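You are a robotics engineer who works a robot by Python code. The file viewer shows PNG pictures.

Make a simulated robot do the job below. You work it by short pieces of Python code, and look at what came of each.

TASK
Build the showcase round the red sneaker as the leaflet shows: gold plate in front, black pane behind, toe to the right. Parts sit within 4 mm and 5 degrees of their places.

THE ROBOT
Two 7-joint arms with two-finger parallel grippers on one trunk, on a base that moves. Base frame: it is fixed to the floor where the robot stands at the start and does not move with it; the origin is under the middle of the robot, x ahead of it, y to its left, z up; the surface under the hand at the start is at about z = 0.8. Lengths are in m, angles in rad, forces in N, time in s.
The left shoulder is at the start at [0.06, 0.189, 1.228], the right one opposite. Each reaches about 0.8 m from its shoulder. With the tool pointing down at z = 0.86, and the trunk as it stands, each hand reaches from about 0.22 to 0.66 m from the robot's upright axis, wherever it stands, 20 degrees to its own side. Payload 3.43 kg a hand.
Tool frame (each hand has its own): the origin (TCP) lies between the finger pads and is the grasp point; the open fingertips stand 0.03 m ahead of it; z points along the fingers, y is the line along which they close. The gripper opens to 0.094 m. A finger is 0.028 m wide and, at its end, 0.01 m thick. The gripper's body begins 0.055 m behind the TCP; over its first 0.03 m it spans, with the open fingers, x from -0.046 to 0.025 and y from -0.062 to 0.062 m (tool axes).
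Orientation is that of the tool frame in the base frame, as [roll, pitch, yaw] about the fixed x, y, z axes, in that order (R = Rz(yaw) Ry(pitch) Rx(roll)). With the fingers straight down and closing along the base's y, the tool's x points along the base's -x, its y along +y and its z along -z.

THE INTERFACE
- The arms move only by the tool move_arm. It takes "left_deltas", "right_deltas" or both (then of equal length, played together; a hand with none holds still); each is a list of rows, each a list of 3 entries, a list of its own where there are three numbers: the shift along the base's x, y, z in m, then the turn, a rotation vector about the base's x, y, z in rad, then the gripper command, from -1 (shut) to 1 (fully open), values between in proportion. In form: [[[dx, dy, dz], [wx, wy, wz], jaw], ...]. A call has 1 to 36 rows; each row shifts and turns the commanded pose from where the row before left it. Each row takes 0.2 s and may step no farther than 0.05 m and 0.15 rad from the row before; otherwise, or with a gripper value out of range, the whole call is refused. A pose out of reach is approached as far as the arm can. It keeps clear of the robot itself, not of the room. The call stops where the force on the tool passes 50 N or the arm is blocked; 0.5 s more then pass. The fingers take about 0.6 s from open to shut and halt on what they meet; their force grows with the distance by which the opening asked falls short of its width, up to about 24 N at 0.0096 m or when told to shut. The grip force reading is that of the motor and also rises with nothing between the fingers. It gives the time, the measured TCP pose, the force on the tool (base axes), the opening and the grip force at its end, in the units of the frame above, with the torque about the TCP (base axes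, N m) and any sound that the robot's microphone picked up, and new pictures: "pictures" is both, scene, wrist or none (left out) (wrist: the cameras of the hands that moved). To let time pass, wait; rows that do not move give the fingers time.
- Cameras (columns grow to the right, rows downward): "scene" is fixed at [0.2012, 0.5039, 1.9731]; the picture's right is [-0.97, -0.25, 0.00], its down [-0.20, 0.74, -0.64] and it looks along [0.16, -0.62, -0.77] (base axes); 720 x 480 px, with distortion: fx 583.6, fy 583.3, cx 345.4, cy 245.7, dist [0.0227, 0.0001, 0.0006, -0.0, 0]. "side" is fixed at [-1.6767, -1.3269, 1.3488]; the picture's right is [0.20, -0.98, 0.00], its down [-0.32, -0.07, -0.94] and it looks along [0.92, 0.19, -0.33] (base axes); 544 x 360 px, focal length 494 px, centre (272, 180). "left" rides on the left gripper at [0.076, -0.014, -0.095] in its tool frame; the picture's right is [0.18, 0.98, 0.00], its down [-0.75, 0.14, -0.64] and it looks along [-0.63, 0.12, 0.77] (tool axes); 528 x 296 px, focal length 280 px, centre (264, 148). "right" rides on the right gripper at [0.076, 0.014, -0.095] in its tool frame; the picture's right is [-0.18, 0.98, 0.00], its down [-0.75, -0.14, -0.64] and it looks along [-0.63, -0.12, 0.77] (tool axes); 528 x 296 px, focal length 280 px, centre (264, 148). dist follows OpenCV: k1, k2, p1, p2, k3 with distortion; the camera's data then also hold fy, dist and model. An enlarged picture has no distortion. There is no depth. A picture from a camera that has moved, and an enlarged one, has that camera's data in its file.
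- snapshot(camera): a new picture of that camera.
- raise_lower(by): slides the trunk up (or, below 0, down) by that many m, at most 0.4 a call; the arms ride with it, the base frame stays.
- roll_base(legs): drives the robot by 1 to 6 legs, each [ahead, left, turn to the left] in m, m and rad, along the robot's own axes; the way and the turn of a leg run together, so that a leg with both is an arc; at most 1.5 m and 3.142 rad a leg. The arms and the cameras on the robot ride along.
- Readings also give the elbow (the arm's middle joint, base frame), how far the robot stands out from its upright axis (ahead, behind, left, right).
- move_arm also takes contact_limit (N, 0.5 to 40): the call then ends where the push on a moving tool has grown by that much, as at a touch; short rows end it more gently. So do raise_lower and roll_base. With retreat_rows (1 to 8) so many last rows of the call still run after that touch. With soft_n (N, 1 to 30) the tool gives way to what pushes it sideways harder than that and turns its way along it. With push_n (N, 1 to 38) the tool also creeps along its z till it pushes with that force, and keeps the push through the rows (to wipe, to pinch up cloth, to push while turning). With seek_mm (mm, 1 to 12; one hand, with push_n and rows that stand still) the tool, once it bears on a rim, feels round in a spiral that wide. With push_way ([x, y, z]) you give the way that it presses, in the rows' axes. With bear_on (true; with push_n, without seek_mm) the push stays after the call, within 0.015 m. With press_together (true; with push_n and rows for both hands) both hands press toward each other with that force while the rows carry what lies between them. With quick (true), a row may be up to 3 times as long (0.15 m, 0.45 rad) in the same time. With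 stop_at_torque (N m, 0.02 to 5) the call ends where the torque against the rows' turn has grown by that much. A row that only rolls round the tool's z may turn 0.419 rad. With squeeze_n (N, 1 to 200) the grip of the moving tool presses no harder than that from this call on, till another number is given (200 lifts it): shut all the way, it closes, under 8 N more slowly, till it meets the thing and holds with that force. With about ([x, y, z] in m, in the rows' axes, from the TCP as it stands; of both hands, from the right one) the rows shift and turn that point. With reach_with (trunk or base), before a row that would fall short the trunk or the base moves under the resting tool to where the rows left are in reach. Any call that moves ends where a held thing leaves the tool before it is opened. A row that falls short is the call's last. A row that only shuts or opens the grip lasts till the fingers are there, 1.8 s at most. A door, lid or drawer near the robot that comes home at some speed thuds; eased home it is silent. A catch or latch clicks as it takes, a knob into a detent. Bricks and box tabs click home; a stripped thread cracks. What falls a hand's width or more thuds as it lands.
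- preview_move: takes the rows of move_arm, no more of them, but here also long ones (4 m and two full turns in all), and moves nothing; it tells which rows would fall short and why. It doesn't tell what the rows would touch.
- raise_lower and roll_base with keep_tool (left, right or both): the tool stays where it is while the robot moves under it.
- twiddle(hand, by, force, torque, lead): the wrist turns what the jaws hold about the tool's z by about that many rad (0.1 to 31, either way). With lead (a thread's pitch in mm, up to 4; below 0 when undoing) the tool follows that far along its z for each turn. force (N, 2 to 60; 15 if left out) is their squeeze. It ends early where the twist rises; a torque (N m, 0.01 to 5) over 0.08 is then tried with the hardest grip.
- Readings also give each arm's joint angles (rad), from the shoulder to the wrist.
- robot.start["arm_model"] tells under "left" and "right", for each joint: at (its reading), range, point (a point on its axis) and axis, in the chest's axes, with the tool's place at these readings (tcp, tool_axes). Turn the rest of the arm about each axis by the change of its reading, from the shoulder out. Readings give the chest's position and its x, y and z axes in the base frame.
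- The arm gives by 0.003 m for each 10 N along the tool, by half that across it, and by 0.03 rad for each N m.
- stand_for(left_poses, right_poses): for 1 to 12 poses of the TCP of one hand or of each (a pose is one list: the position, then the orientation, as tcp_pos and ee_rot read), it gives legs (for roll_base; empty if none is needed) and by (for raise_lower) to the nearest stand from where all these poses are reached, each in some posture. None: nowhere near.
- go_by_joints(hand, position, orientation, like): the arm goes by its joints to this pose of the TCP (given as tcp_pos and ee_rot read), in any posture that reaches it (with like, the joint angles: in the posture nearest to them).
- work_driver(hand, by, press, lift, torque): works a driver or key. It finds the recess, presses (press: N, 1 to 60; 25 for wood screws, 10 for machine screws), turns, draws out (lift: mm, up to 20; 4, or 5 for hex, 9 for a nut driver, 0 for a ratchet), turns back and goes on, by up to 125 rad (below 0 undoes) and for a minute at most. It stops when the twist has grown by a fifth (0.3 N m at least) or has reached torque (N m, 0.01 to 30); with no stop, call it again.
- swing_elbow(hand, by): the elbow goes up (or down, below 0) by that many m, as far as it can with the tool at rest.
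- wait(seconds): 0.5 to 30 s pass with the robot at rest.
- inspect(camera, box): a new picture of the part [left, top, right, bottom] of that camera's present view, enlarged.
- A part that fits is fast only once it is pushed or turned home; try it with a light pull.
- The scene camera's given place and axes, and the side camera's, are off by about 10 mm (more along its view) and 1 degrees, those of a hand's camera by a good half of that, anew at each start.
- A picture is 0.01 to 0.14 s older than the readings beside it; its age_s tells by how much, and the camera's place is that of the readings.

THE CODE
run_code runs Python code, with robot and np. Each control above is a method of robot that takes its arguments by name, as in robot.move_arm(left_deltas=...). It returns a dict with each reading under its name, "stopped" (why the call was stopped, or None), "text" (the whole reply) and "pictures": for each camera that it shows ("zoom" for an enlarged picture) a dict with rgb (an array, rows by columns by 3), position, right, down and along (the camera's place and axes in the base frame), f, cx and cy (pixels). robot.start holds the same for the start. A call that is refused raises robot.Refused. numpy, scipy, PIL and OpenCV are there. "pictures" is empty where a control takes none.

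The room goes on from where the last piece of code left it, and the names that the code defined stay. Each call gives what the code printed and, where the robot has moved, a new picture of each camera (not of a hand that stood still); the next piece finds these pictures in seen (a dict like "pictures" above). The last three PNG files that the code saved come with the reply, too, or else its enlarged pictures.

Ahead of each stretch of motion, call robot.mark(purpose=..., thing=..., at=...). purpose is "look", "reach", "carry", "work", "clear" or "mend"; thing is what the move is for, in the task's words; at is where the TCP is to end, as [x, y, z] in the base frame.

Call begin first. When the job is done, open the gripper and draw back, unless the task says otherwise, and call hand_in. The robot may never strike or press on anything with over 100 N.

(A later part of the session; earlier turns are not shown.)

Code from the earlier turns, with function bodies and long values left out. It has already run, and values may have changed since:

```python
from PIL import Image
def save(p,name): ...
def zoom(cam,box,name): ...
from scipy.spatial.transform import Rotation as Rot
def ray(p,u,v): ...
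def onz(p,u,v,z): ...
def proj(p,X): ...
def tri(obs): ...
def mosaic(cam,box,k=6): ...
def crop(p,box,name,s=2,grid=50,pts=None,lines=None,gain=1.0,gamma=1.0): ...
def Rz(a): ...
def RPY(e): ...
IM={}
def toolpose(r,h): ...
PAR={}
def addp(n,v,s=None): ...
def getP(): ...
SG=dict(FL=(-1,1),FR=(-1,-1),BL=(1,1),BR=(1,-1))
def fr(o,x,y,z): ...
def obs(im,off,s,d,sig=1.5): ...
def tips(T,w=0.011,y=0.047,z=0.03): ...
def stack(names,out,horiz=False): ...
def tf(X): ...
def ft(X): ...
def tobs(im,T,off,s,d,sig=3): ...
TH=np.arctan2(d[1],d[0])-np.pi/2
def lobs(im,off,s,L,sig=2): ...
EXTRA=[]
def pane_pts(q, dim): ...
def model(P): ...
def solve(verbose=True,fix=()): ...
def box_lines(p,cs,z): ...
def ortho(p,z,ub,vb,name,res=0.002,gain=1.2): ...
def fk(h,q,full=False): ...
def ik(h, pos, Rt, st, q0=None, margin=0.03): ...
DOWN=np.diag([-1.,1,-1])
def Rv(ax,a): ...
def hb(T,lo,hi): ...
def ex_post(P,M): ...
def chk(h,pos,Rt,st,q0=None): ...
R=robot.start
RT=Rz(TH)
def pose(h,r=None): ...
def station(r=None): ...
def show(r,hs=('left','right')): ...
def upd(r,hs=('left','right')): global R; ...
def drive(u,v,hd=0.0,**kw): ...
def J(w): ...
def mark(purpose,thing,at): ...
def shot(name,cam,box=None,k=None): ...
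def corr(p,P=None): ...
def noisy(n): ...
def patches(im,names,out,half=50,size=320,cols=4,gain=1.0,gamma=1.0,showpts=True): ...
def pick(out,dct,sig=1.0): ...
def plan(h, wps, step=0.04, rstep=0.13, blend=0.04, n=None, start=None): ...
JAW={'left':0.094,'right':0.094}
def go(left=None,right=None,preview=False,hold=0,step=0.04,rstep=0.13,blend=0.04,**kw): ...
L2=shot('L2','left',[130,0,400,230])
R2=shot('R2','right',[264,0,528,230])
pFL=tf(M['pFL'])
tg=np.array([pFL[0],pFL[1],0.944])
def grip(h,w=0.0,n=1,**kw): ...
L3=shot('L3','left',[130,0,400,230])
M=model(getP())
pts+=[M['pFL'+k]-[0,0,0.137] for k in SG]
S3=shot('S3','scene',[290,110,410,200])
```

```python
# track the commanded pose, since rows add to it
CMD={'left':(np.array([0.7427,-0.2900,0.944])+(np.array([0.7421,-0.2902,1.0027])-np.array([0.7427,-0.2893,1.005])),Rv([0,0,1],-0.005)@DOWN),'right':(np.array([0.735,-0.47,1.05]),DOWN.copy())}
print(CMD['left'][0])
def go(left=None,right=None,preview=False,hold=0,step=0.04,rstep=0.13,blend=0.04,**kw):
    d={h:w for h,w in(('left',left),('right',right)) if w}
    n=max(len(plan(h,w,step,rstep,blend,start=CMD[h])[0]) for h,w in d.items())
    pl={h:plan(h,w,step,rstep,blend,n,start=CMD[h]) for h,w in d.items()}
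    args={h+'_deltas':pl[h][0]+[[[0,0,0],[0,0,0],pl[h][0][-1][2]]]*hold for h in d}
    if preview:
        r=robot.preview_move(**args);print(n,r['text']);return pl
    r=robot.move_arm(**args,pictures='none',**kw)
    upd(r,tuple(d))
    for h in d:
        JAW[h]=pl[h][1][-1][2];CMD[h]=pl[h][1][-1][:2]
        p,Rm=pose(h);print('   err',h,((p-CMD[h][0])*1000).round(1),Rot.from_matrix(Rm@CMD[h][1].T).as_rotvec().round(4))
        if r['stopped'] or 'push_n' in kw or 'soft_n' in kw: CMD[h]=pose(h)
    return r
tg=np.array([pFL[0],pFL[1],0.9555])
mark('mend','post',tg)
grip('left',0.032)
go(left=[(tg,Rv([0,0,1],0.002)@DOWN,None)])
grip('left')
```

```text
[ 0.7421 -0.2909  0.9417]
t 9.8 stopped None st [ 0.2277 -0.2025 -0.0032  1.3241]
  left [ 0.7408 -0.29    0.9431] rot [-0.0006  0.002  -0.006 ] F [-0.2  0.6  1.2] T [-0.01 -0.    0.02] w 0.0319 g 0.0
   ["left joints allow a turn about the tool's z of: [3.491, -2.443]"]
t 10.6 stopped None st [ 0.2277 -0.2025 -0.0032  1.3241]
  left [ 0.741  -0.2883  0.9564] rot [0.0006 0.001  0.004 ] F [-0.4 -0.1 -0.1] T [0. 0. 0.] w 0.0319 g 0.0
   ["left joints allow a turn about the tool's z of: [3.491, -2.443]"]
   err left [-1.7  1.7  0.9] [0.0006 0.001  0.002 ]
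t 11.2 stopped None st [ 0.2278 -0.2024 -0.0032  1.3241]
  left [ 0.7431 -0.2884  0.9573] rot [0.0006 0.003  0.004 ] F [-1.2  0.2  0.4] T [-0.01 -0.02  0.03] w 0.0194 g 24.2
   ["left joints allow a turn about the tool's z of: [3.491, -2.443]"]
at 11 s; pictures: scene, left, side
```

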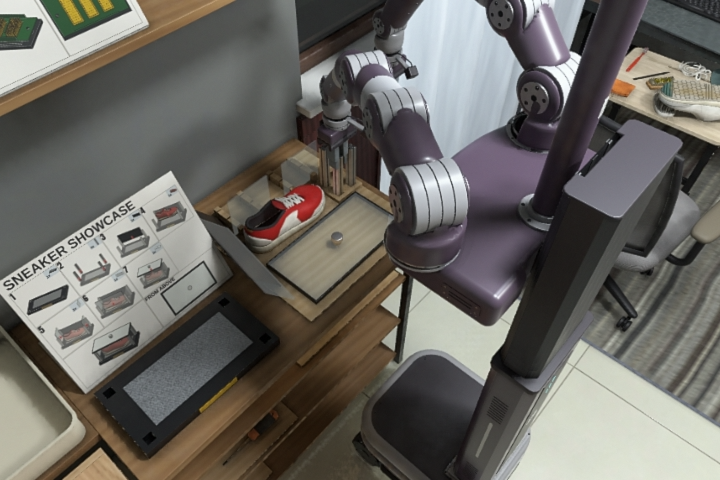

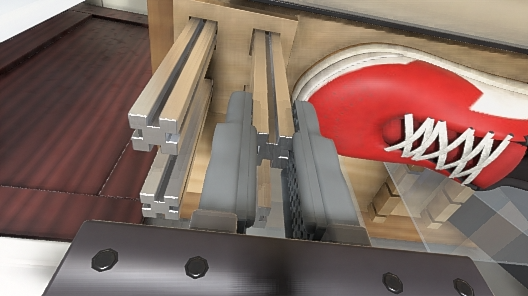

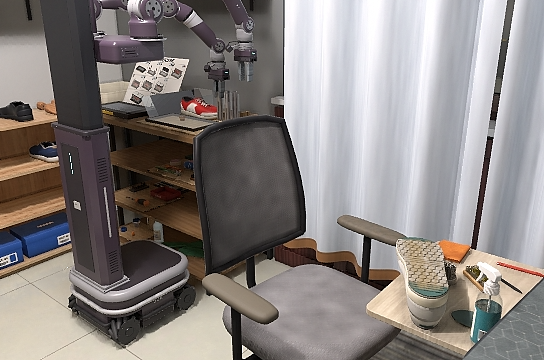

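```python
L4=shot('L4','left',[130,0,400,230]);noisy('L4')
pBR=tf(M['pBR'])
pl=CMD['left'][0]
WL=[(pl+[0,0,0.05],None,None),([0.68,-0.25,1.035],None,None),([0.55,0.045,1.035],DOWN,None)]
pr=CMD['right'][0]
WR=[(pr+[0.03,0.01,0.0],None,None),(pBR+[0,-0.03,0.075],None,None),(pBR+[0,0,0.05],Rv([0,0,1],0.003)@DOWN,0.034)]
pp=go(left=WL,right=WR,preview=True)
print([round(float(np.linalg.norm(a[0]-b[0])),3) for a,b in zip(pp['left'][1],pp['right'][1])])
mark('carry','post',WL[-1][0])
go(left=WL,right=WR)
R4=shot('R4','right',[130,0,400,230]);noisy('R4')
L5=shot('L5','left',[130,0,400,230]);noisy('L5')
M=model(getP());pts=[M[k] for k in M if k[0]=='p' and len(k)==5]
crop(R4,[0,0,1080,920],'c1.png',s=1.1,grid=100,pts=proj(corr(R4),np.array(pts)))
crop(L4,[0,0,1080,920],'c2.png',s=1.1,grid=100,pts=proj(corr(L4),np.array(pts)))
crop(L5,[300,0,800,800],'c3.png',s=1.3,grid=100)
```

```text
13 every row is in reach
[0.192, 0.185, 0.199, 0.219, 0.245, 0.273, 0.301, 0.329, 0.358, 0.386, 0.415, 0.443, 0.456]
t 14.8 stopped stopped in row 13 (left hand): the held thing left the tool; the commanded pose is now the measured one st [ 0.2278 -0.2003 -0.0032  1.3247]
  left [0.5482 0.0487 1.0377] rot [0.0006 0.003  0.004 ] F [-0.3 -0.1  0.5] T [0.02 0.03 0.02] w 0.0 g 19.1
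  right [ 0.7922 -0.3356  1.0054] rot [-0.0006 -0.      0.002 ] F [ 0.7 -0.3 -0.5] T [-0.02 -0.01  0.01] w 0.0341 g 0.0
   ["left joints allow a turn about the tool's z of: [5.585, -5.934]", "right joints allow a turn about the tool's z of: [2.793, -2.967]", 'stopped in row 13 (left hand): the held thing left the tool; the commanded pose is now the measured one']
   err left [-1.8  3.7  2.7] [0.0006 0.003  0.004 ]
   err right [-0.5  4.6  2.3] [-0.0006 -0.     -0.001 ]
at 15 s; pictures: scene, right, left, side, c1.png, c2.png, c3.png
```

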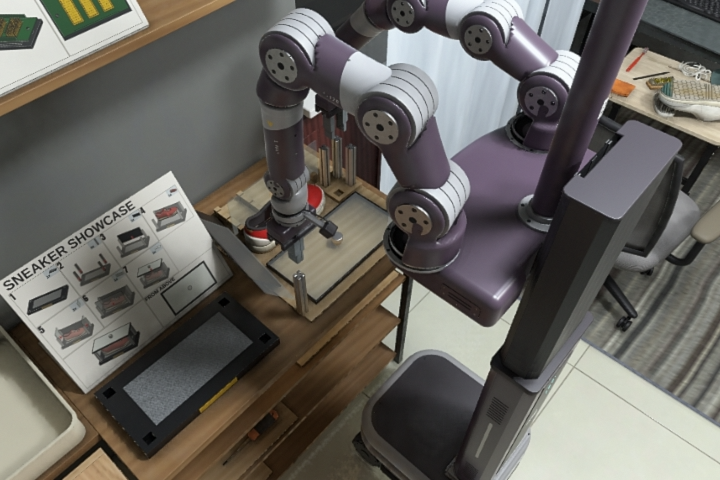

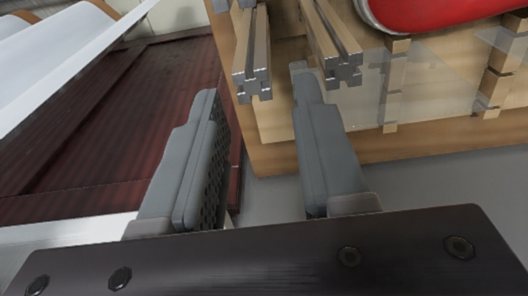

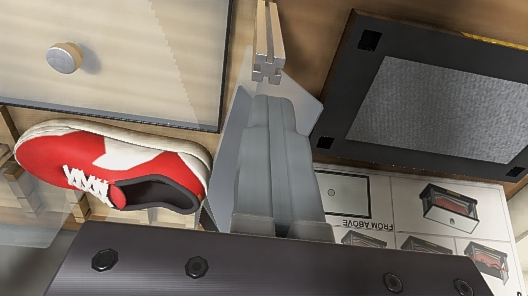

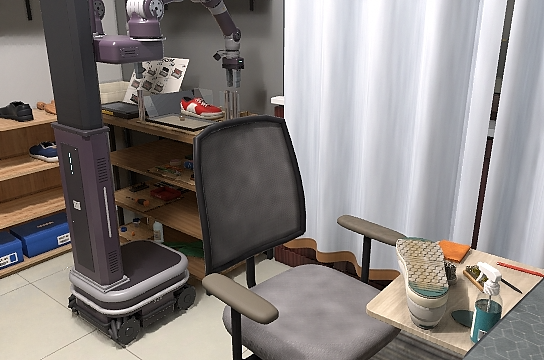

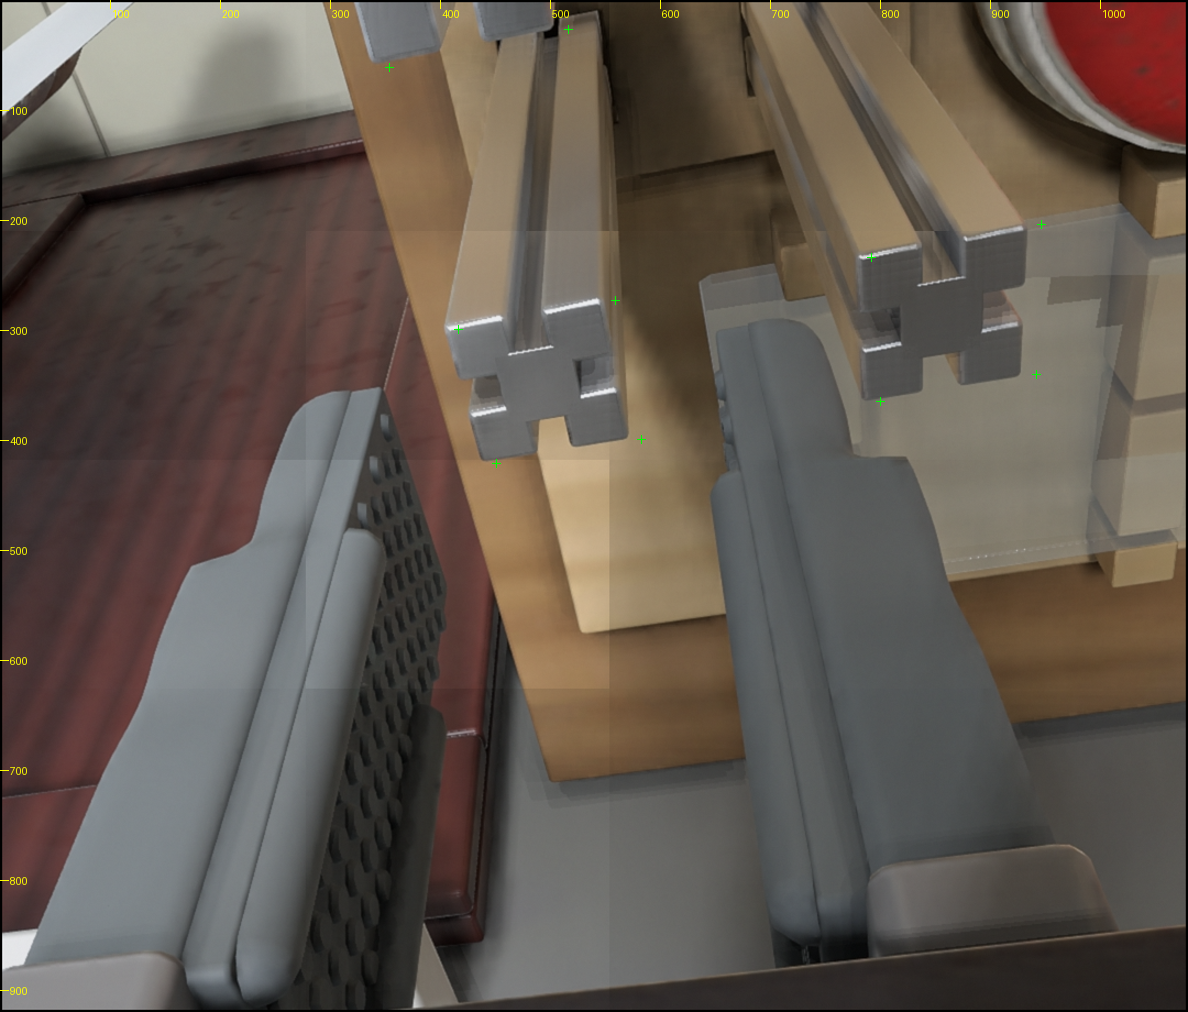

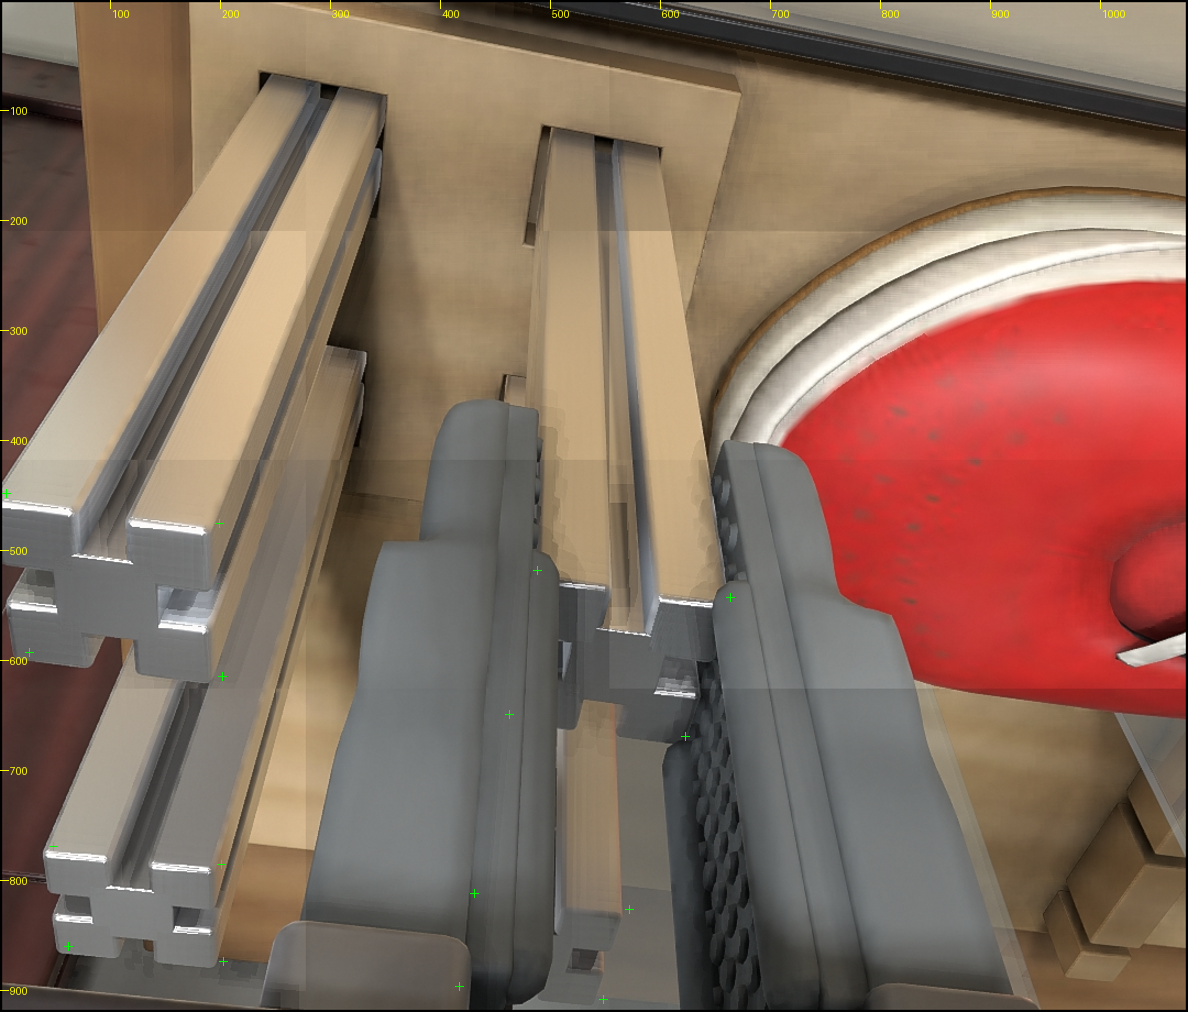

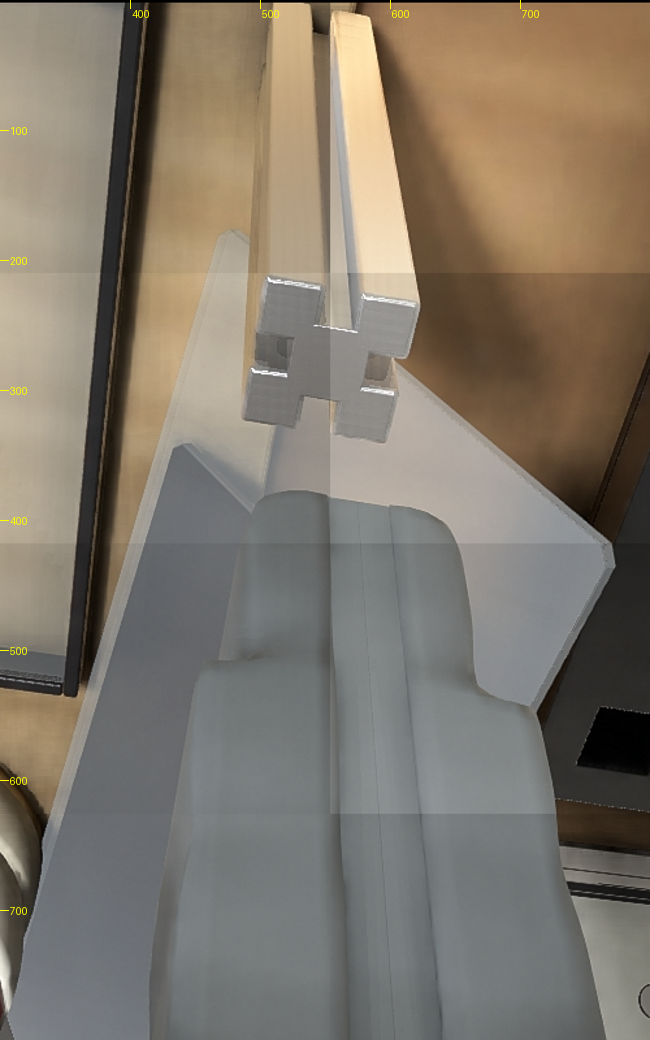

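```python
print(R['text'])
L5=shot('L5','left',[130,0,400,230]);noisy('L5')
S5=shot('S5','scene',[240,200,360,330]);D5=shot('D5','side',[110,60,260,140])
crop(L5,[300,0,900,600],'c1.png',s=1.6,grid=100)
crop(S5,[150,150,600,780],'c2.png',s=1.7,grid=50,gain=1.2)
crop(D5,[0,0,700,480],'c3.png',s=1.8,grid=50)
print(robot.snapshot(camera='scene')['text'])
```

```text
time_s: 14.8
left_tcp_pos: [0.5107, -0.2052, 1.0377]
left_ee_rot: [3.141, -0.003, 2.675]
left_contact_force: [-0.3, 0.0, 0.5]
left_torque: [0.03, 0.02, 0.02]
left_width: 0.0
left_grasp_force: 19.1
left_joint angles: [0.227, 0.41, 0.688, 1.995, -0.031, 0.049, -0.19]
left_elbow: [0.4631, -0.193, 1.5125]
right_tcp_pos: [0.5539, -0.6583, 1.0054]
right_ee_rot: [-3.141, 0.0, 2.673]
right_contact_force: [0.5, -0.6, -0.5]
right_torque: [-0.02, 0.0, 0.01]
right_width: 0.0341
right_grasp_force: 0.0
right_joint angles: [-0.11, 1.107, 0.269, 1.051, 0.002, 0.712, 0.105]
right_elbow: [0.3595, -0.5857, 1.3906]
left joints allow a turn about the tool's z of: [5.585, -5.934]
right joints allow a turn about the tool's z of: [2.793, -2.967]
trunk travel left (down, up): [-0.897, 0.093]
robot x, y, heading: [0.1085, -0.2795, -0.478]
stands out: [0.614, 0.262, 0.298, 0.261]
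chest position: [0.1122, -0.2818, 1.3247]
chest axes: [[0.8898, -0.4563, -0.0021], [0.4563, 0.8898, -0.0005], [0.0021, -0.0005, 1.0]]
stopped in row 13 (left hand): the held thing left the tool; the commanded pose is now the measured one
taken
at 15 s; pictures: c1.png, c2.png, c3.png
```

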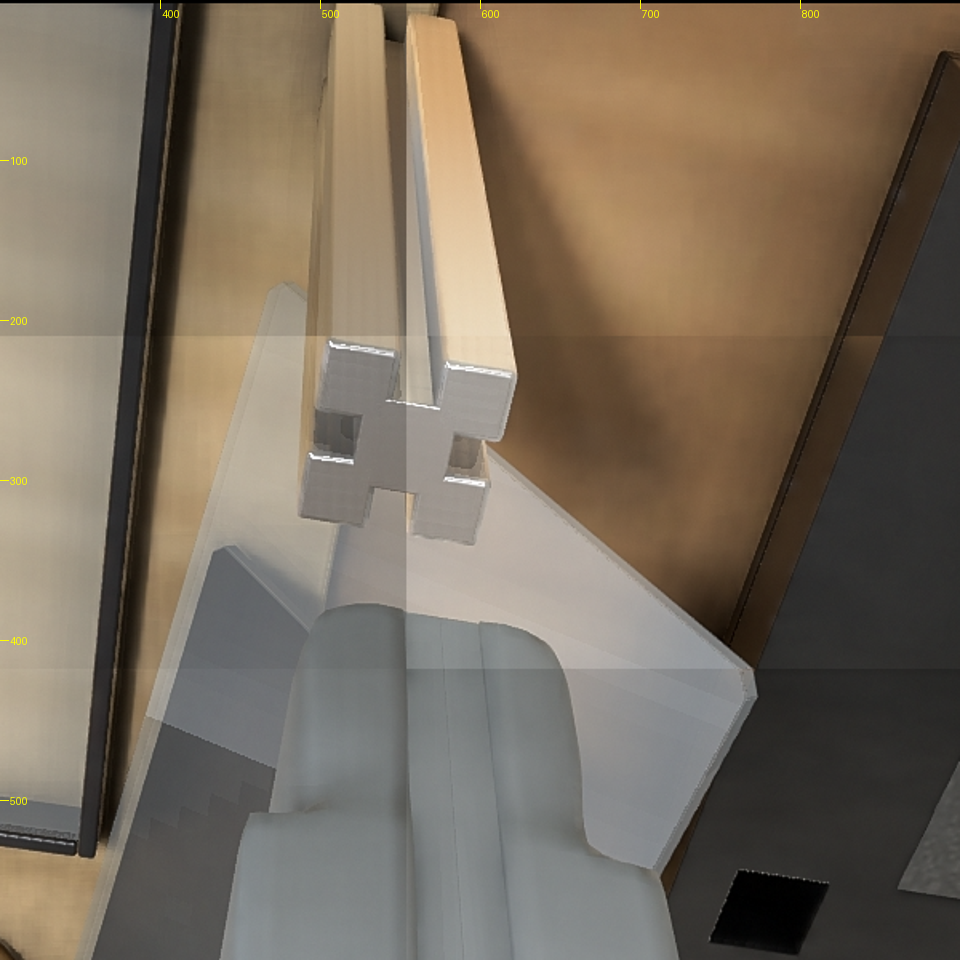

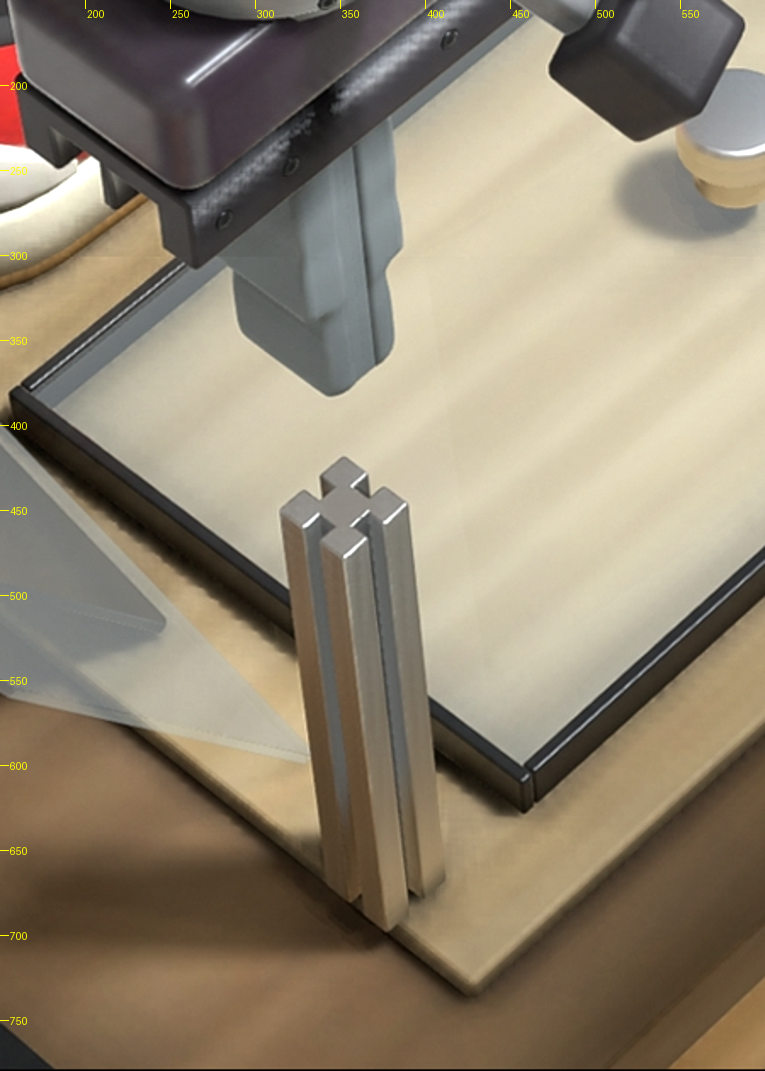

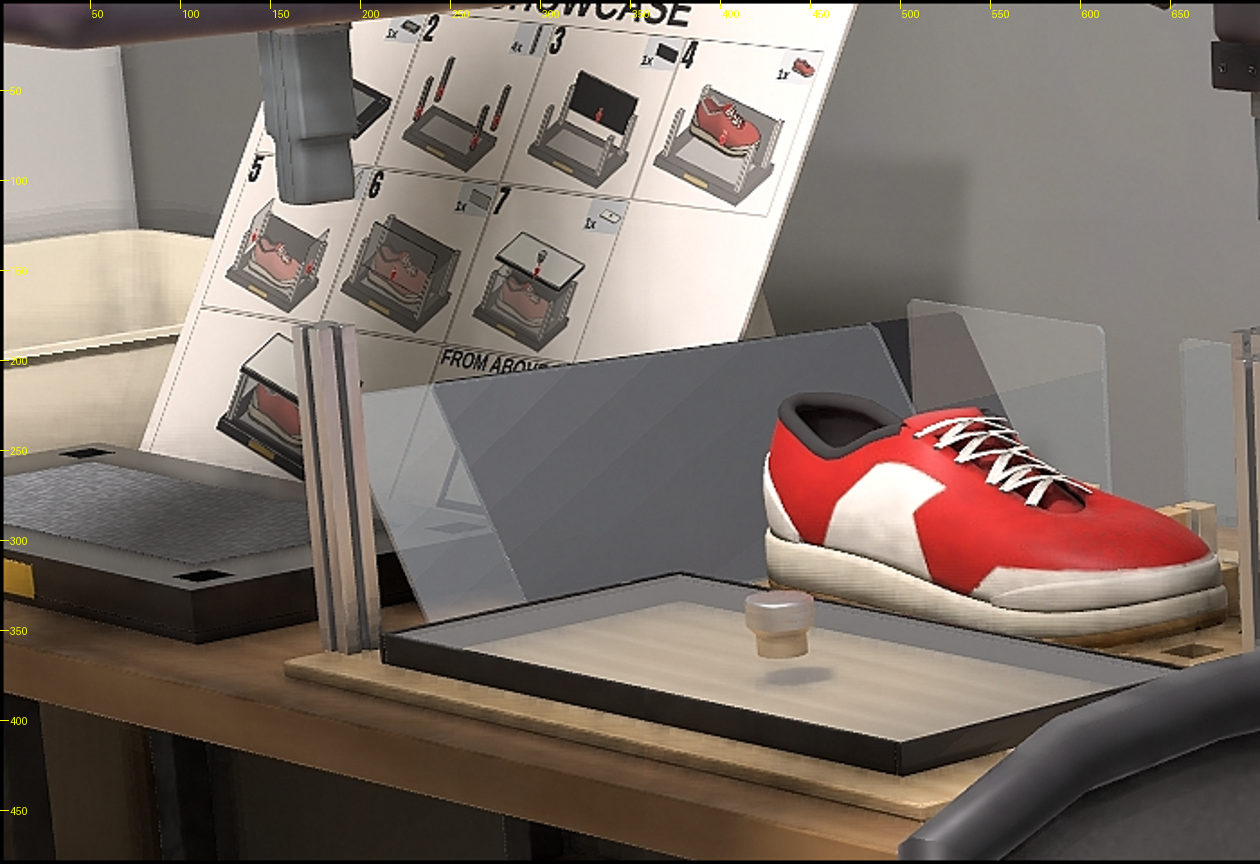

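```python
print([p[2] for p in pp['left'][1]])
FP=[]
def ex_fp(P,M):
    w=P['pw'][0];g=P['pw'][1]
    for n in FP:
        q=P['fp_'+n];M[n]=fr(q,0,0,q[3])
        for k2,(a,c) in SG.items():
            M[n+k2]=fr(q,a*w,c*w,q[3]);M[n+k2+'a']=fr(q,a*w,c*g,q[3]);M[n+k2+'b']=fr(q,a*g,c*w,q[3])
            M[n+k2+'z']=fr(q,a*w,c*w,q[3]-0.147)
EXTRA.append(ex_fp)
def addpost(n,uvz): 
    x=ft(uvz);addp('fp_'+n,[x[0],x[1],TH,x[2]],[0.01,0.01,0.1,0.01]);FP.append(n)
addpost('q',[0.548,0.047,0.953])
obs('S5',(150,150),1.7,dict(qBR=(344,456),qFR=(410,503),qFL=(345,560),qBL=(280,510),qFLz=(389,933),qFRz=(445,882)),1.0)
obs('L5',(300,0),1.6,dict(qFR=(330,339),qFL=(516,372),qBL=(473,545),qBR=(298,517),sBRFR=(737,870),sBRFL=(829,882),sBRBR=(709,941),sBRBL=(798,954),lBL=(95,857)),1.5)
obs('D5',(0,0),1.8,dict(q=(324,324)),1.0)
obs('L4',(0,0),1.1,dict(pFRFR=(1,503),pFRFL=(210,526),pFRBL=(214,684),pFRBR=(14,659),pBRFR=(45,851),pBRFL=(212,867),pBRBL=(218,968),pBRBR=(57,955)),2)
obs('R4',(0,0),1.1,dict(pBRFR=(446,326),pBRFL=(600,298),pBRBL=(629,437),pBRBR=(484,461),pBLFR=(858,256),pBLFL=(1026,226),pBLBL=(1021,375),pBLBR=(864,400),pFRBR=(373,63)),1.5)
tobs('R4',R4['T'],(0,0),1.1,{(1,-0.376):(383,387),(-1,-0.376):(447,585),(1,0.376):(716,329)},3)
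solve(['ct','cr','fp','n_','pw'])
M=model(getP());print(tf(M['q']),PAR['fp_q'][0][2]-TH,tf(M['pBR']))
```

```text
[0.0, 0.0, 0.0, 0.0, 0.0, 0.0, 0.0, 0.0, 0.0, 0.0, 0.0, 0.0, 0.0]
ct_scene [-0.0037 -0.0037  0.003 ] +- [0.0022 0.002  0.0013]
cr_scene [-0.0029 -0.0093 -0.0031] +- [0.0013 0.0015 0.0011]
ct_side [0.0036 0.0141 0.005 ] +- [0.0032 0.0035 0.0038]
cr_side [-0.0031 -0.0096 -0.0001] +- [0.0017 0.0014 0.0014]
ct_left [-0.0026 -0.0051 -0.0021] +- [0.0005 0.0006 0.0009]
cr_left [-0.0017  0.0055  0.0075] +- [0.0019 0.0021 0.0015]
ct_right [ 0.0011 -0.0005  0.0068] +- [0.0005 0.0006 0.0009]
cr_right [-0.0071  0.0024 -0.0012] +- [0.0018 0.0016 0.0016]
pw [0.0098 0.0025] +- [0.     0.0001]
n_L1 [ 0.0002 -0.0013 -0.0001 -0.0009 -0.0001 -0.0006] +- [0.0004 0.0006 0.0005 0.0011 0.0009 0.001 ]
n_R1 [-0.     -0.0004 -0.0002 -0.0004  0.0003 -0.0003] +- [0.0005 0.0005 0.0005 0.001  0.0009 0.0009]
n_MR [-0.0005 -0.0006 -0.0009  0.0001 -0.0002  0.0005] +- [0.0004 0.0004 0.0006 0.0009 0.001  0.001 ]
n_ML [0.0003 0.0007 0.0003 0.0001 0.0002 0.0003] +- [0.0004 0.0004 0.0004 0.001  0.001  0.001 ]
n_L2 [-0.0012 -0.0009 -0.     -0.      0.0002 -0.0003] +- [0.0004 0.0004 0.0004 0.001  0.001  0.001 ]
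n_R2 [ 0.0001 -0.0001  0.0007  0.0004 -0.0002 -0.0007] +- [0.0004 0.0003 0.0005 0.001  0.001  0.001 ]
n_L3 [-0. -0. -0. -0. -0. -0.] +- [0.0005 0.0005 0.0005 0.001  0.001  0.001 ]
n_L4 [ 0.      0.0003 -0.0004  0.0003  0.0001  0.0002] +- [0.0004 0.0004 0.0004 0.001  0.001  0.001 ]
n_R4 [ 0.0007  0.0009  0.0002 -0.      0.      0.0004] +- [0.0004 0.0004 0.0004 0.001  0.001  0.001 ]
n_L5 [ 0.      0.0014  0.0002  0.0005 -0.0004  0.0004] +- [0.0004 0.0005 0.0004 0.001  0.001  0.001 ]
fp_q [ 0.5088 -0.2051 -0.466   0.9532] +- [0.0005 0.0004 0.008  0.001 ]
rms 1.2081867118863177 [('L4', 'pFRFR', [-5.3, -2.6]), ('MS', 'lFL', [-1.4, 5.8]), ('MR', 'tip', [-2.2, -10.6])]
[0.5465 0.0479 0.9532] 0.004580030859009265 [ 0.7925 -0.3402  0.9534]
at 15 s; pictures: none, as the robot has not moved
```

```python
def truepose(n):
    s=PAR['n_'+n][0];T=IM[n]['T'];return RT.T@(T[0]+s[:3]),RT.T@Rot.from_rotvec(s[3:]).as_matrix()@T[1]
q=tf(M['q']);tg=np.array([q[0],q[1],0.9555])
CMD['left']=((truepose('L5')[0]+pose('left')[0])/2,pose('left')[1])
mark('mend','post',tg)
Rq=Rv([0,0,1],0.004)@DOWN
go(left=[(tg+[0,0,0.055],Rq,0.036),(tg,Rq,0.036)],step=0.022)
La=robot.inspect(camera='left',box=[170,40,370,200])['pictures']['zoom'];save(La,'c1.png')
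```

```text
t 16.7 stopped None st [ 0.228  -0.2004 -0.0032  1.3247]
  left [0.5475 0.0442 0.9556] rot [0.0006 0.003  0.002 ] F [0.4 0.3 0.3] T [-0.04  0.    0.01] w 0.0361 g 0.0
   ["left joints allow a turn about the tool's z of: [5.585, -5.934]"]
   err left [ 1.  -3.7  0.1] [ 0.0006  0.003  -0.002 ]
at 17 s; pictures: scene, left, side, c1.png
```

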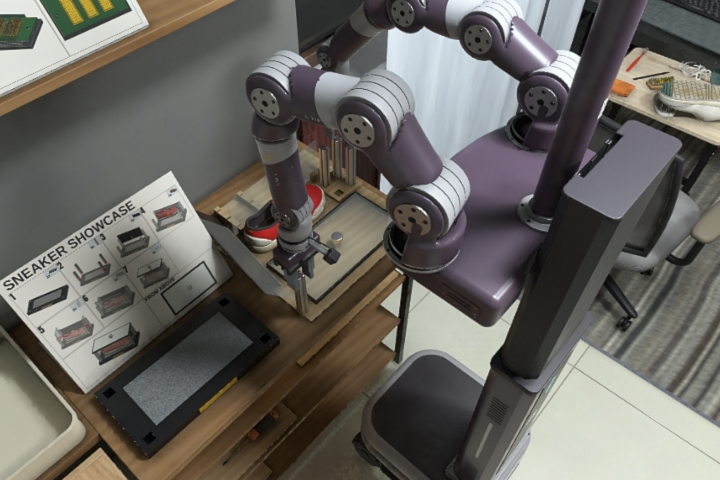

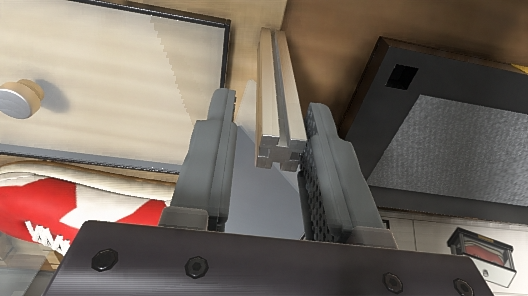

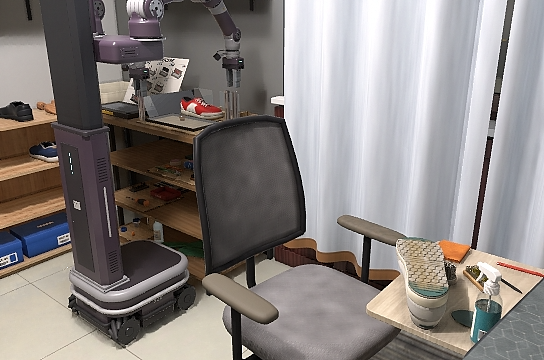

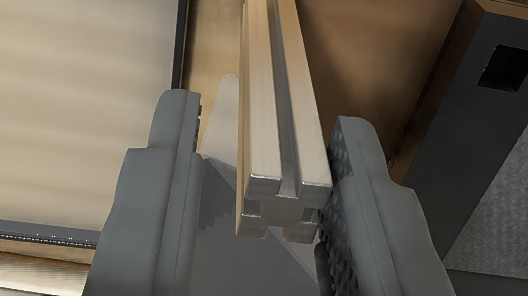

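```python
def nudge(h,d,rv=(0,0,0),w=None,**kw):
    p,Rm=CMD[h];return go(**{h:[(p+np.array(d),Rot.from_rotvec(rv).as_matrix()@Rm,w)]},**kw)
nudge('left',[-0.0007,0.0035,0])
grip('left')
def zs(h,box=[200,20,330,190]): return robot.inspect(camera=h,box=box)['pictures']['zoom']
a=zs('left')
nudge('left',[0,0,0.02],step=0.015,hold=3)
b=zs('left')
print(robot.wait(seconds=1.5)['text'])
c=zs('left')
Image.fromarray(np.concatenate([np.asarray(x['rgb'])[:,140:400] for x in(a,b,c)],1).astype(np.uint8)).resize((1560,592)).save('c1.png')
```

```text
t 17.4 stopped None st [ 0.2279 -0.2003 -0.0032  1.3247]
  left [0.5458 0.048  0.956 ] rot [-0.0006  0.003   0.004 ] F [-0.7 -0.1  0. ] T [0.   0.   0.03] w 0.0361 g 0.0
   ["left joints allow a turn about the tool's z of: [5.585, -5.934]"]
   err left [-0.1 -3.4  0.5] [-0.0006  0.003   0.    ]
t 18.0 stopped None st [ 0.2273 -0.2015 -0.0032  1.3248]
  left [0.5464 0.0482 0.9587] rot [0.0006 0.001  0.004 ] F [-1.3  1.   6.8] T [ 0.2  -0.06  0.02] w 0.0196 g 24.0
   ["left joints allow a turn about the tool's z of: [5.585, -5.934]"]
t 19.3 stopped None st [ 0.2266 -0.2007 -0.0032  1.3251]
  left [0.5458 0.0487 0.9752] rot [0.0006 0.005  0.003 ] F [ 0.5 -0.4 -0.6] T [-0.02  0.01  0.05] w 0.0196 g 24.1
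   ["left joints allow a turn about the tool's z of: [5.585, -5.934]"]
   err left [-0.1 -2.7 -0.3] [ 0.0006  0.005  -0.001 ]
time_s: 20.8
left_tcp_pos: [0.5084, -0.2041, 0.9751]
left_ee_rot: [3.141, -0.005, 2.674]
left_contact_force: [0.5, -0.6, -0.8]
left_mean force: [0.0, 0.18, -0.73]
left_torque: [0.01, -0.03, -0.01]
left_width: 0.0196
left_grasp_force: 24.1
left_joint angles: [0.232, 0.593, 0.78, 1.838, 0.016, -0.068, -0.241]
left_elbow: [0.4914, -0.2012, 1.4514]
right_tcp_pos: [0.5535, -0.6592, 1.004]
right_ee_rot: [-3.141, 0.0, 2.673]
right_contact_force: [-0.1, 0.2, -0.3]
right_mean force: [-0.1, -0.03, 0.03]
right_torque: [0.01, -0.01, 0.02]
right_width: 0.0341
right_grasp_force: 0.0
right_joint angles: [-0.11, 1.107, 0.269, 1.052, 0.002, 0.712, 0.105]
right_elbow: [0.3595, -0.5857, 1.3906]
trunk travel left (down, up): [-0.897, 0.093]
robot x, y, heading: [0.1085, -0.2795, -0.479]
stands out: [0.614, 0.262, 0.302, 0.261]
chest position: [0.111, -0.2816, 1.3251]
chest axes: [[0.8898, -0.4563, -0.0022], [0.4563, 0.8898, -0.0004], [0.0022, -0.0006, 1.0]]
at 21 s; pictures: scene, left, side, c1.png
```

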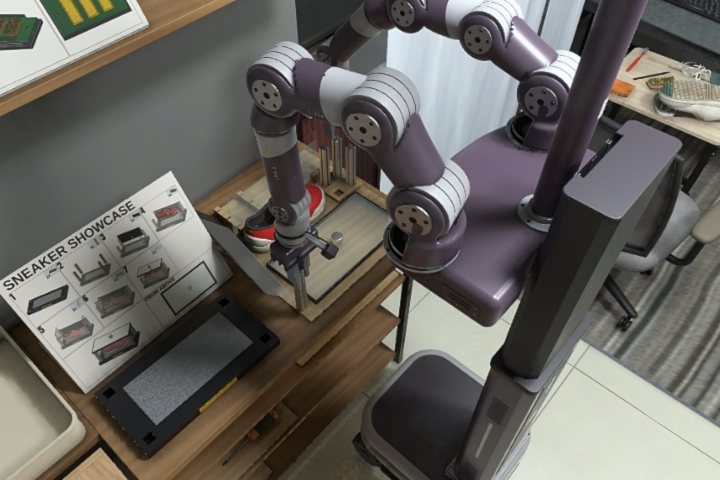

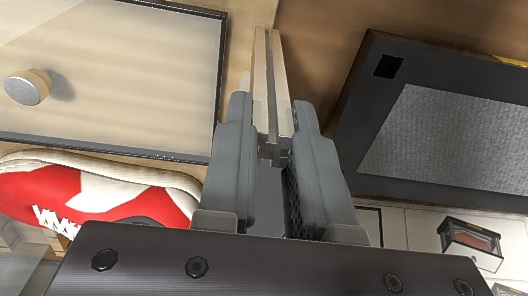

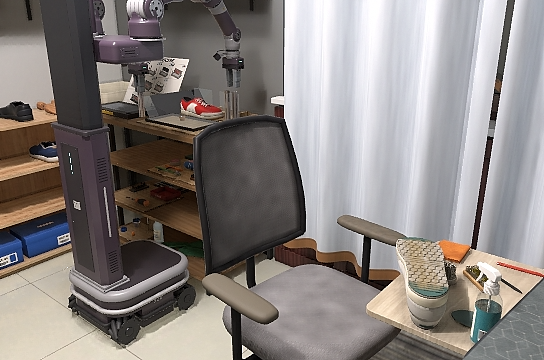

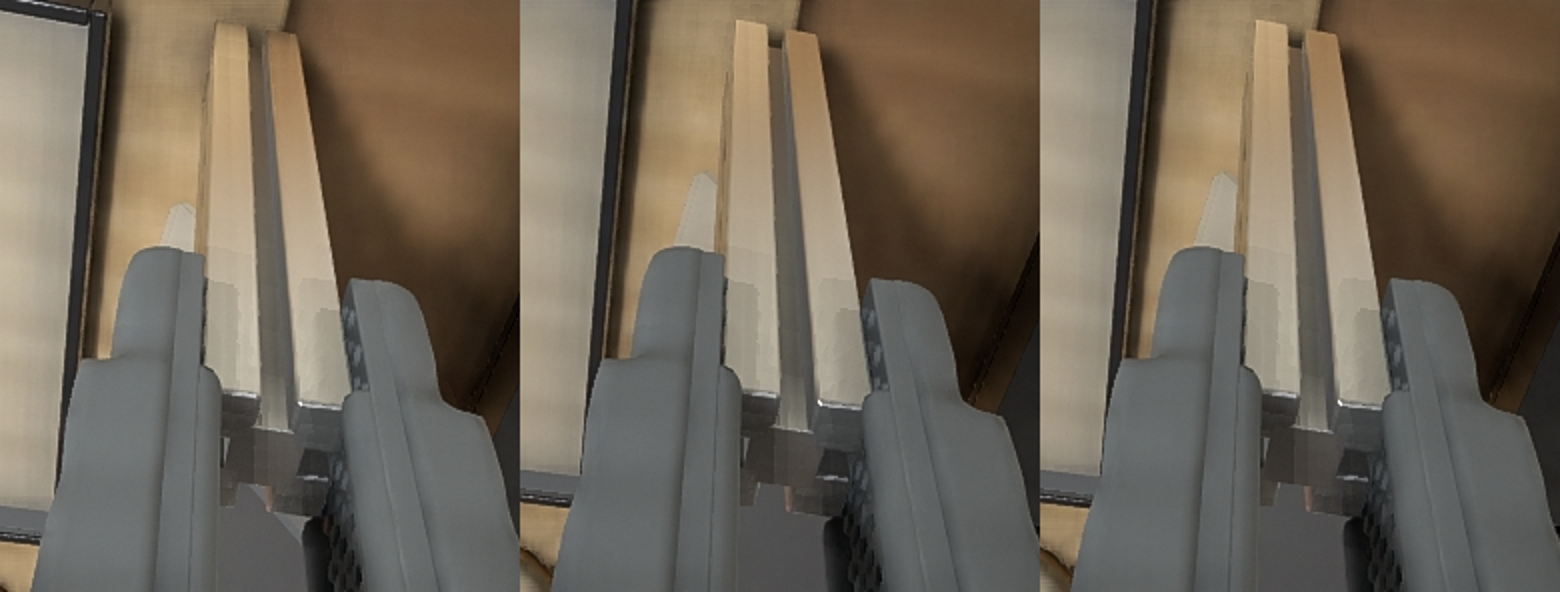

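```python
_go0=go
def sync(h,g=0.75):
    p,Rm=pose(h);e=Rot.from_matrix(Rm@CMD[h][1].T).as_rotvec()*np.array([0.6,0.6,0.3])
    CMD[h]=(CMD[h][0]+g*(p-CMD[h][0]),Rot.from_rotvec(e).as_matrix()@CMD[h][1])
def go(*a,**kw):
    r=_go0(*a,**kw)
    if not kw.get('preview'):
        for h in('left','right'):
            if np.linalg.norm(R[h+'_contact_force'])<4: sync(h)
    return r
CMD['left']=(CMD['left'][0]+[0,-0.003,0],CMD['left'][1])
CMD['right']=((truepose('R4')[0]+tf([0.5535,-0.6592,1.004]))/2,DOWN.copy());print(CMD['right'][0])
pBR=tf(M['pBR']);tg=np.array([pBR[0],pBR[1],0.958]);Rq=Rv([0,0,1],0.004)@DOWN
mark('reach','post',tg)
go(left=[([0.535,0.045,1.005],DOWN,None)],right=[(tg+[0,0,0.035],Rq,0.034),(tg,Rq,0.034)],step=0.022)
save(zs('right'),'c1.png')
```

```text
[ 0.7923 -0.3355  1.0048]
t 22.7 stopped None st [ 0.2267 -0.2007 -0.0032  1.3251]
  left [0.5367 0.0436 1.004 ] rot [0.0006 0.005  0.003 ] F [-0.2 -0.  -0.8] T [ 0.   -0.02  0.  ] w 0.0196 g 23.9
  right [ 0.7912 -0.3416  0.9579] rot [0.0016 0.     0.002 ] F [ 1.2 -0.3  1.3] T [-0.01  0.04  0.  ] w 0.0341 g 0.0
   ["left joints allow a turn about the tool's z of: [5.585, -5.934]", "right joints allow a turn about the tool's z of: [2.793, -2.967]"]
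   err left [ 1.7 -1.4 -1. ] [0.0006 0.005  0.003 ]
   err right [-1.3 -1.4 -0.1] [ 0.0016  0.     -0.002 ]
at 23 s; pictures: scene, right, left, side, c1.png
```

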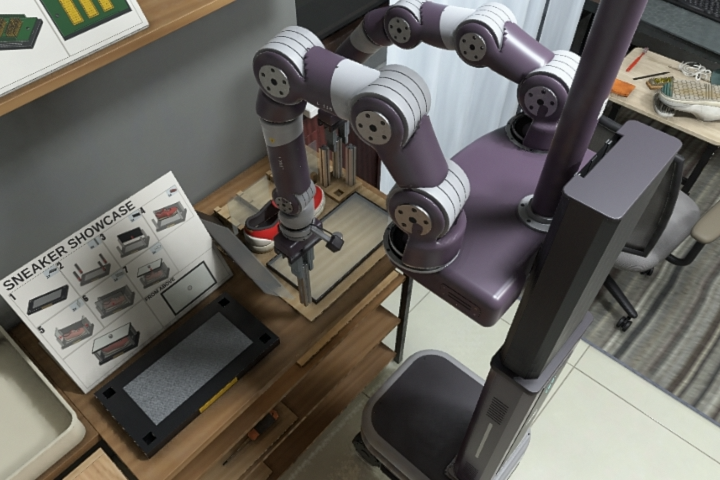

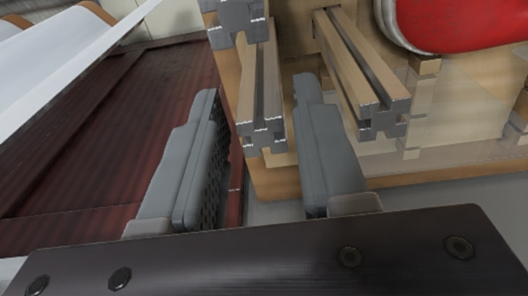

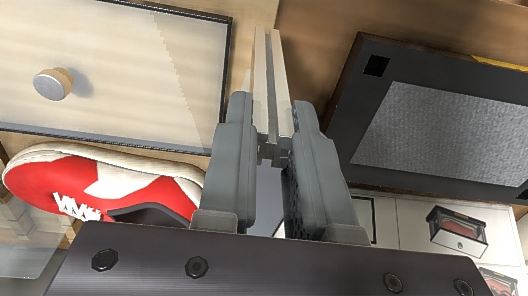

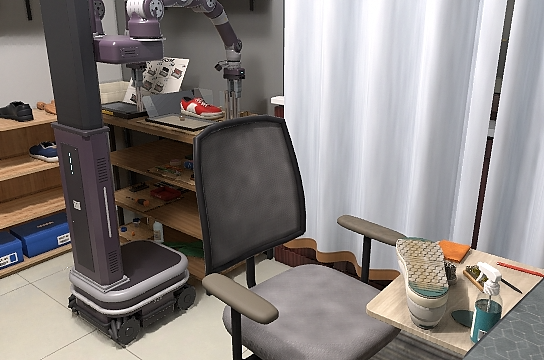

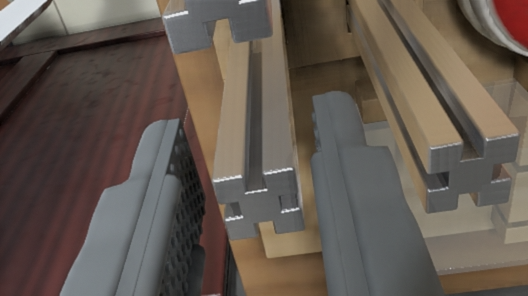

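```python
nudge('right',[0.001,0.001,0.0],w=0.0,hold=2)
R6=shot('R6','right',[130,0,400,200]);noisy('R6')
p=CMD['right'][0]
WR=[(p+[0,0,0.05],None,None),([0.785,-0.395,1.008],None,None),([0.69,-0.395,1.008],None,None),([0.53,-0.26,1.005],DOWN,None)]
if 0.0185<R['right_width']<0.0205:
    mark('carry','post',WR[-1][0])
    go(right=WR,step=0.032,blend=0.025)
```

```text
t 24.1 stopped None st [ 0.2266 -0.2008 -0.0032  1.3251]
  right [ 0.7938 -0.3415  0.958 ] rot [-0.0016 -0.      0.001 ] F [ 0.4 -0.4 -0.5] T [-0.05 -0.05  0.  ] w 0.0193 g 23.5
   ["right joints allow a turn about the tool's z of: [2.793, -2.967]"]
   err right [ 1.3 -1.2  0.1] [-0.0025 -0.     -0.0024]
t 27.5 stopped None st [ 0.2265 -0.2004 -0.0032  1.321 ]
  right [ 0.5297 -0.2598  1.0046] rot [0.0006 0.002  0.001 ] F [-0.2 -0.1 -1.4] T [0.   0.   0.02] w 0.0193 g 24.2
   ["right joints allow a turn about the tool's z of: [5.236, -6.283]"]
   err right [-0.3  0.2 -0.4] [0.0006 0.002  0.001 ]
at 28 s; pictures: scene, right, side, 292_zoom.png, 293_zoom.png, 294_zoom.png
```

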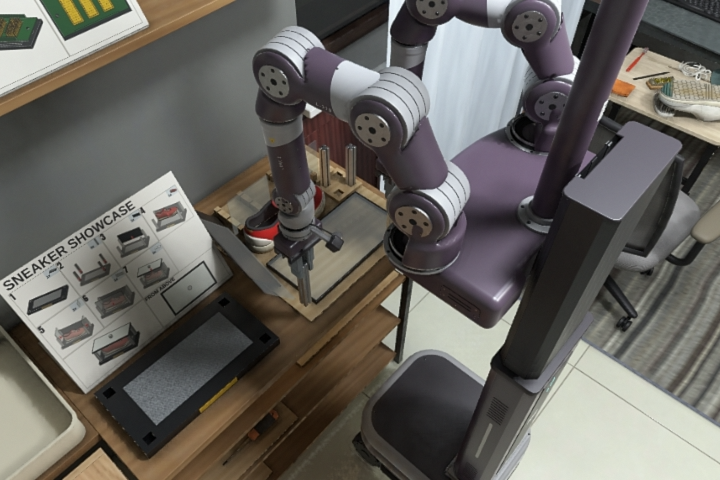

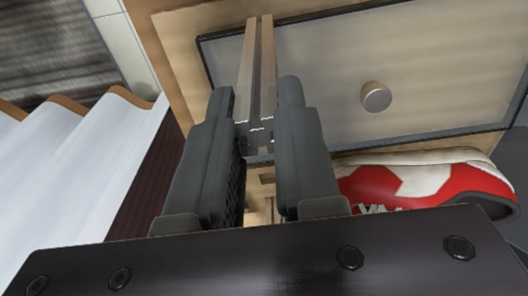

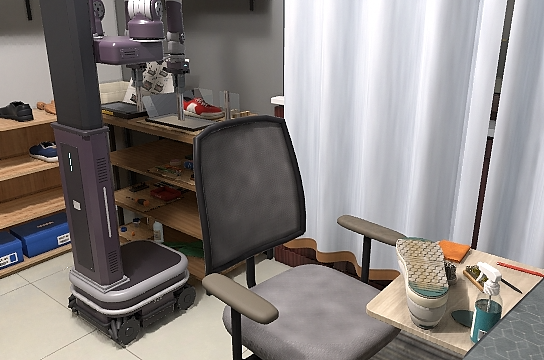

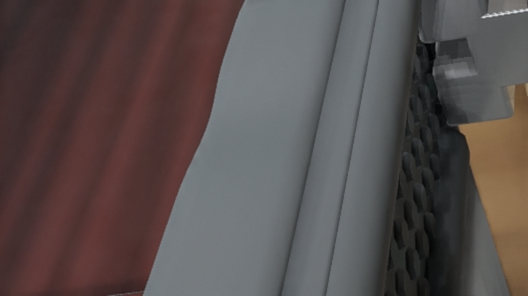

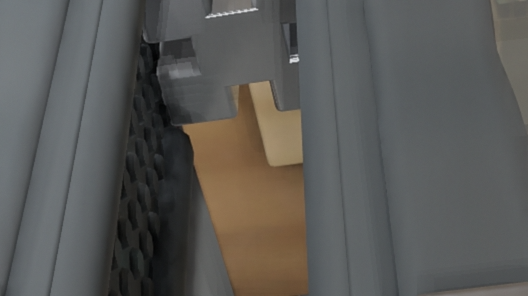

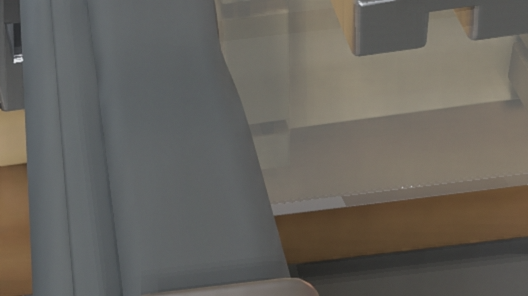

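```python
_drive0=drive
def drive(u,v,hd=0.0,**kw):
    s0=station();r=_drive0(u,v,hd,**kw);s1=station();Rd=Rz(s1[2]-s0[2])
    for h in('left','right'):
        p,Rm=CMD[h];CMD[h]=(Rd@(p-[s0[0],s0[1],0])+[s1[0],s1[1],0],Rd@Rm);sync(h)
    return r
mark('carry','posts',[0.54,0.46,1.004])
drive(0.23,0.215)
L7=shot('L7','left',[0,0,400,230]);R7=shot('R7','right',[130,0,528,230]);noisy('L7');noisy('R7')
M=model(getP());pts=np.array([M[k] for k in M if (k[0]=='s' and len(k)==5) or (k[0] in 'mb' and len(k)==3) or k[0] in 'ck'])
crop(L7,[0,0,1600,920],'c1.png',s=0.85,grid=100,pts=proj(corr(L7),pts),gain=1.3,gamma=0.8)
crop(R7,[0,0,1592,920],'c2.png',s=0.85,grid=100,pts=proj(corr(R7),pts),gain=1.3,gamma=0.8)
```

```text
leg [0.0028 0.4154] 0.0032149975384297425
t 30.6 stopped None st [ 0.2306  0.2158 -0.0017  1.321 ]
  left [0.539  0.4628 1.0044] rot [-0.0016 -0.      0.002 ] F [-0.1 -0.4 -0.8] T [0.02 0.01 0.01] w 0.0196 g 23.7
  right [0.5331 0.1592 1.0041] rot [-0.0016 -0.      0.003 ] F [-0.  -0.1 -0.8] T [-0.04 -0.01  0.04] w 0.0193 g 23.7
at 31 s; pictures: scene, right, left, side, c1.png, c2.png
```

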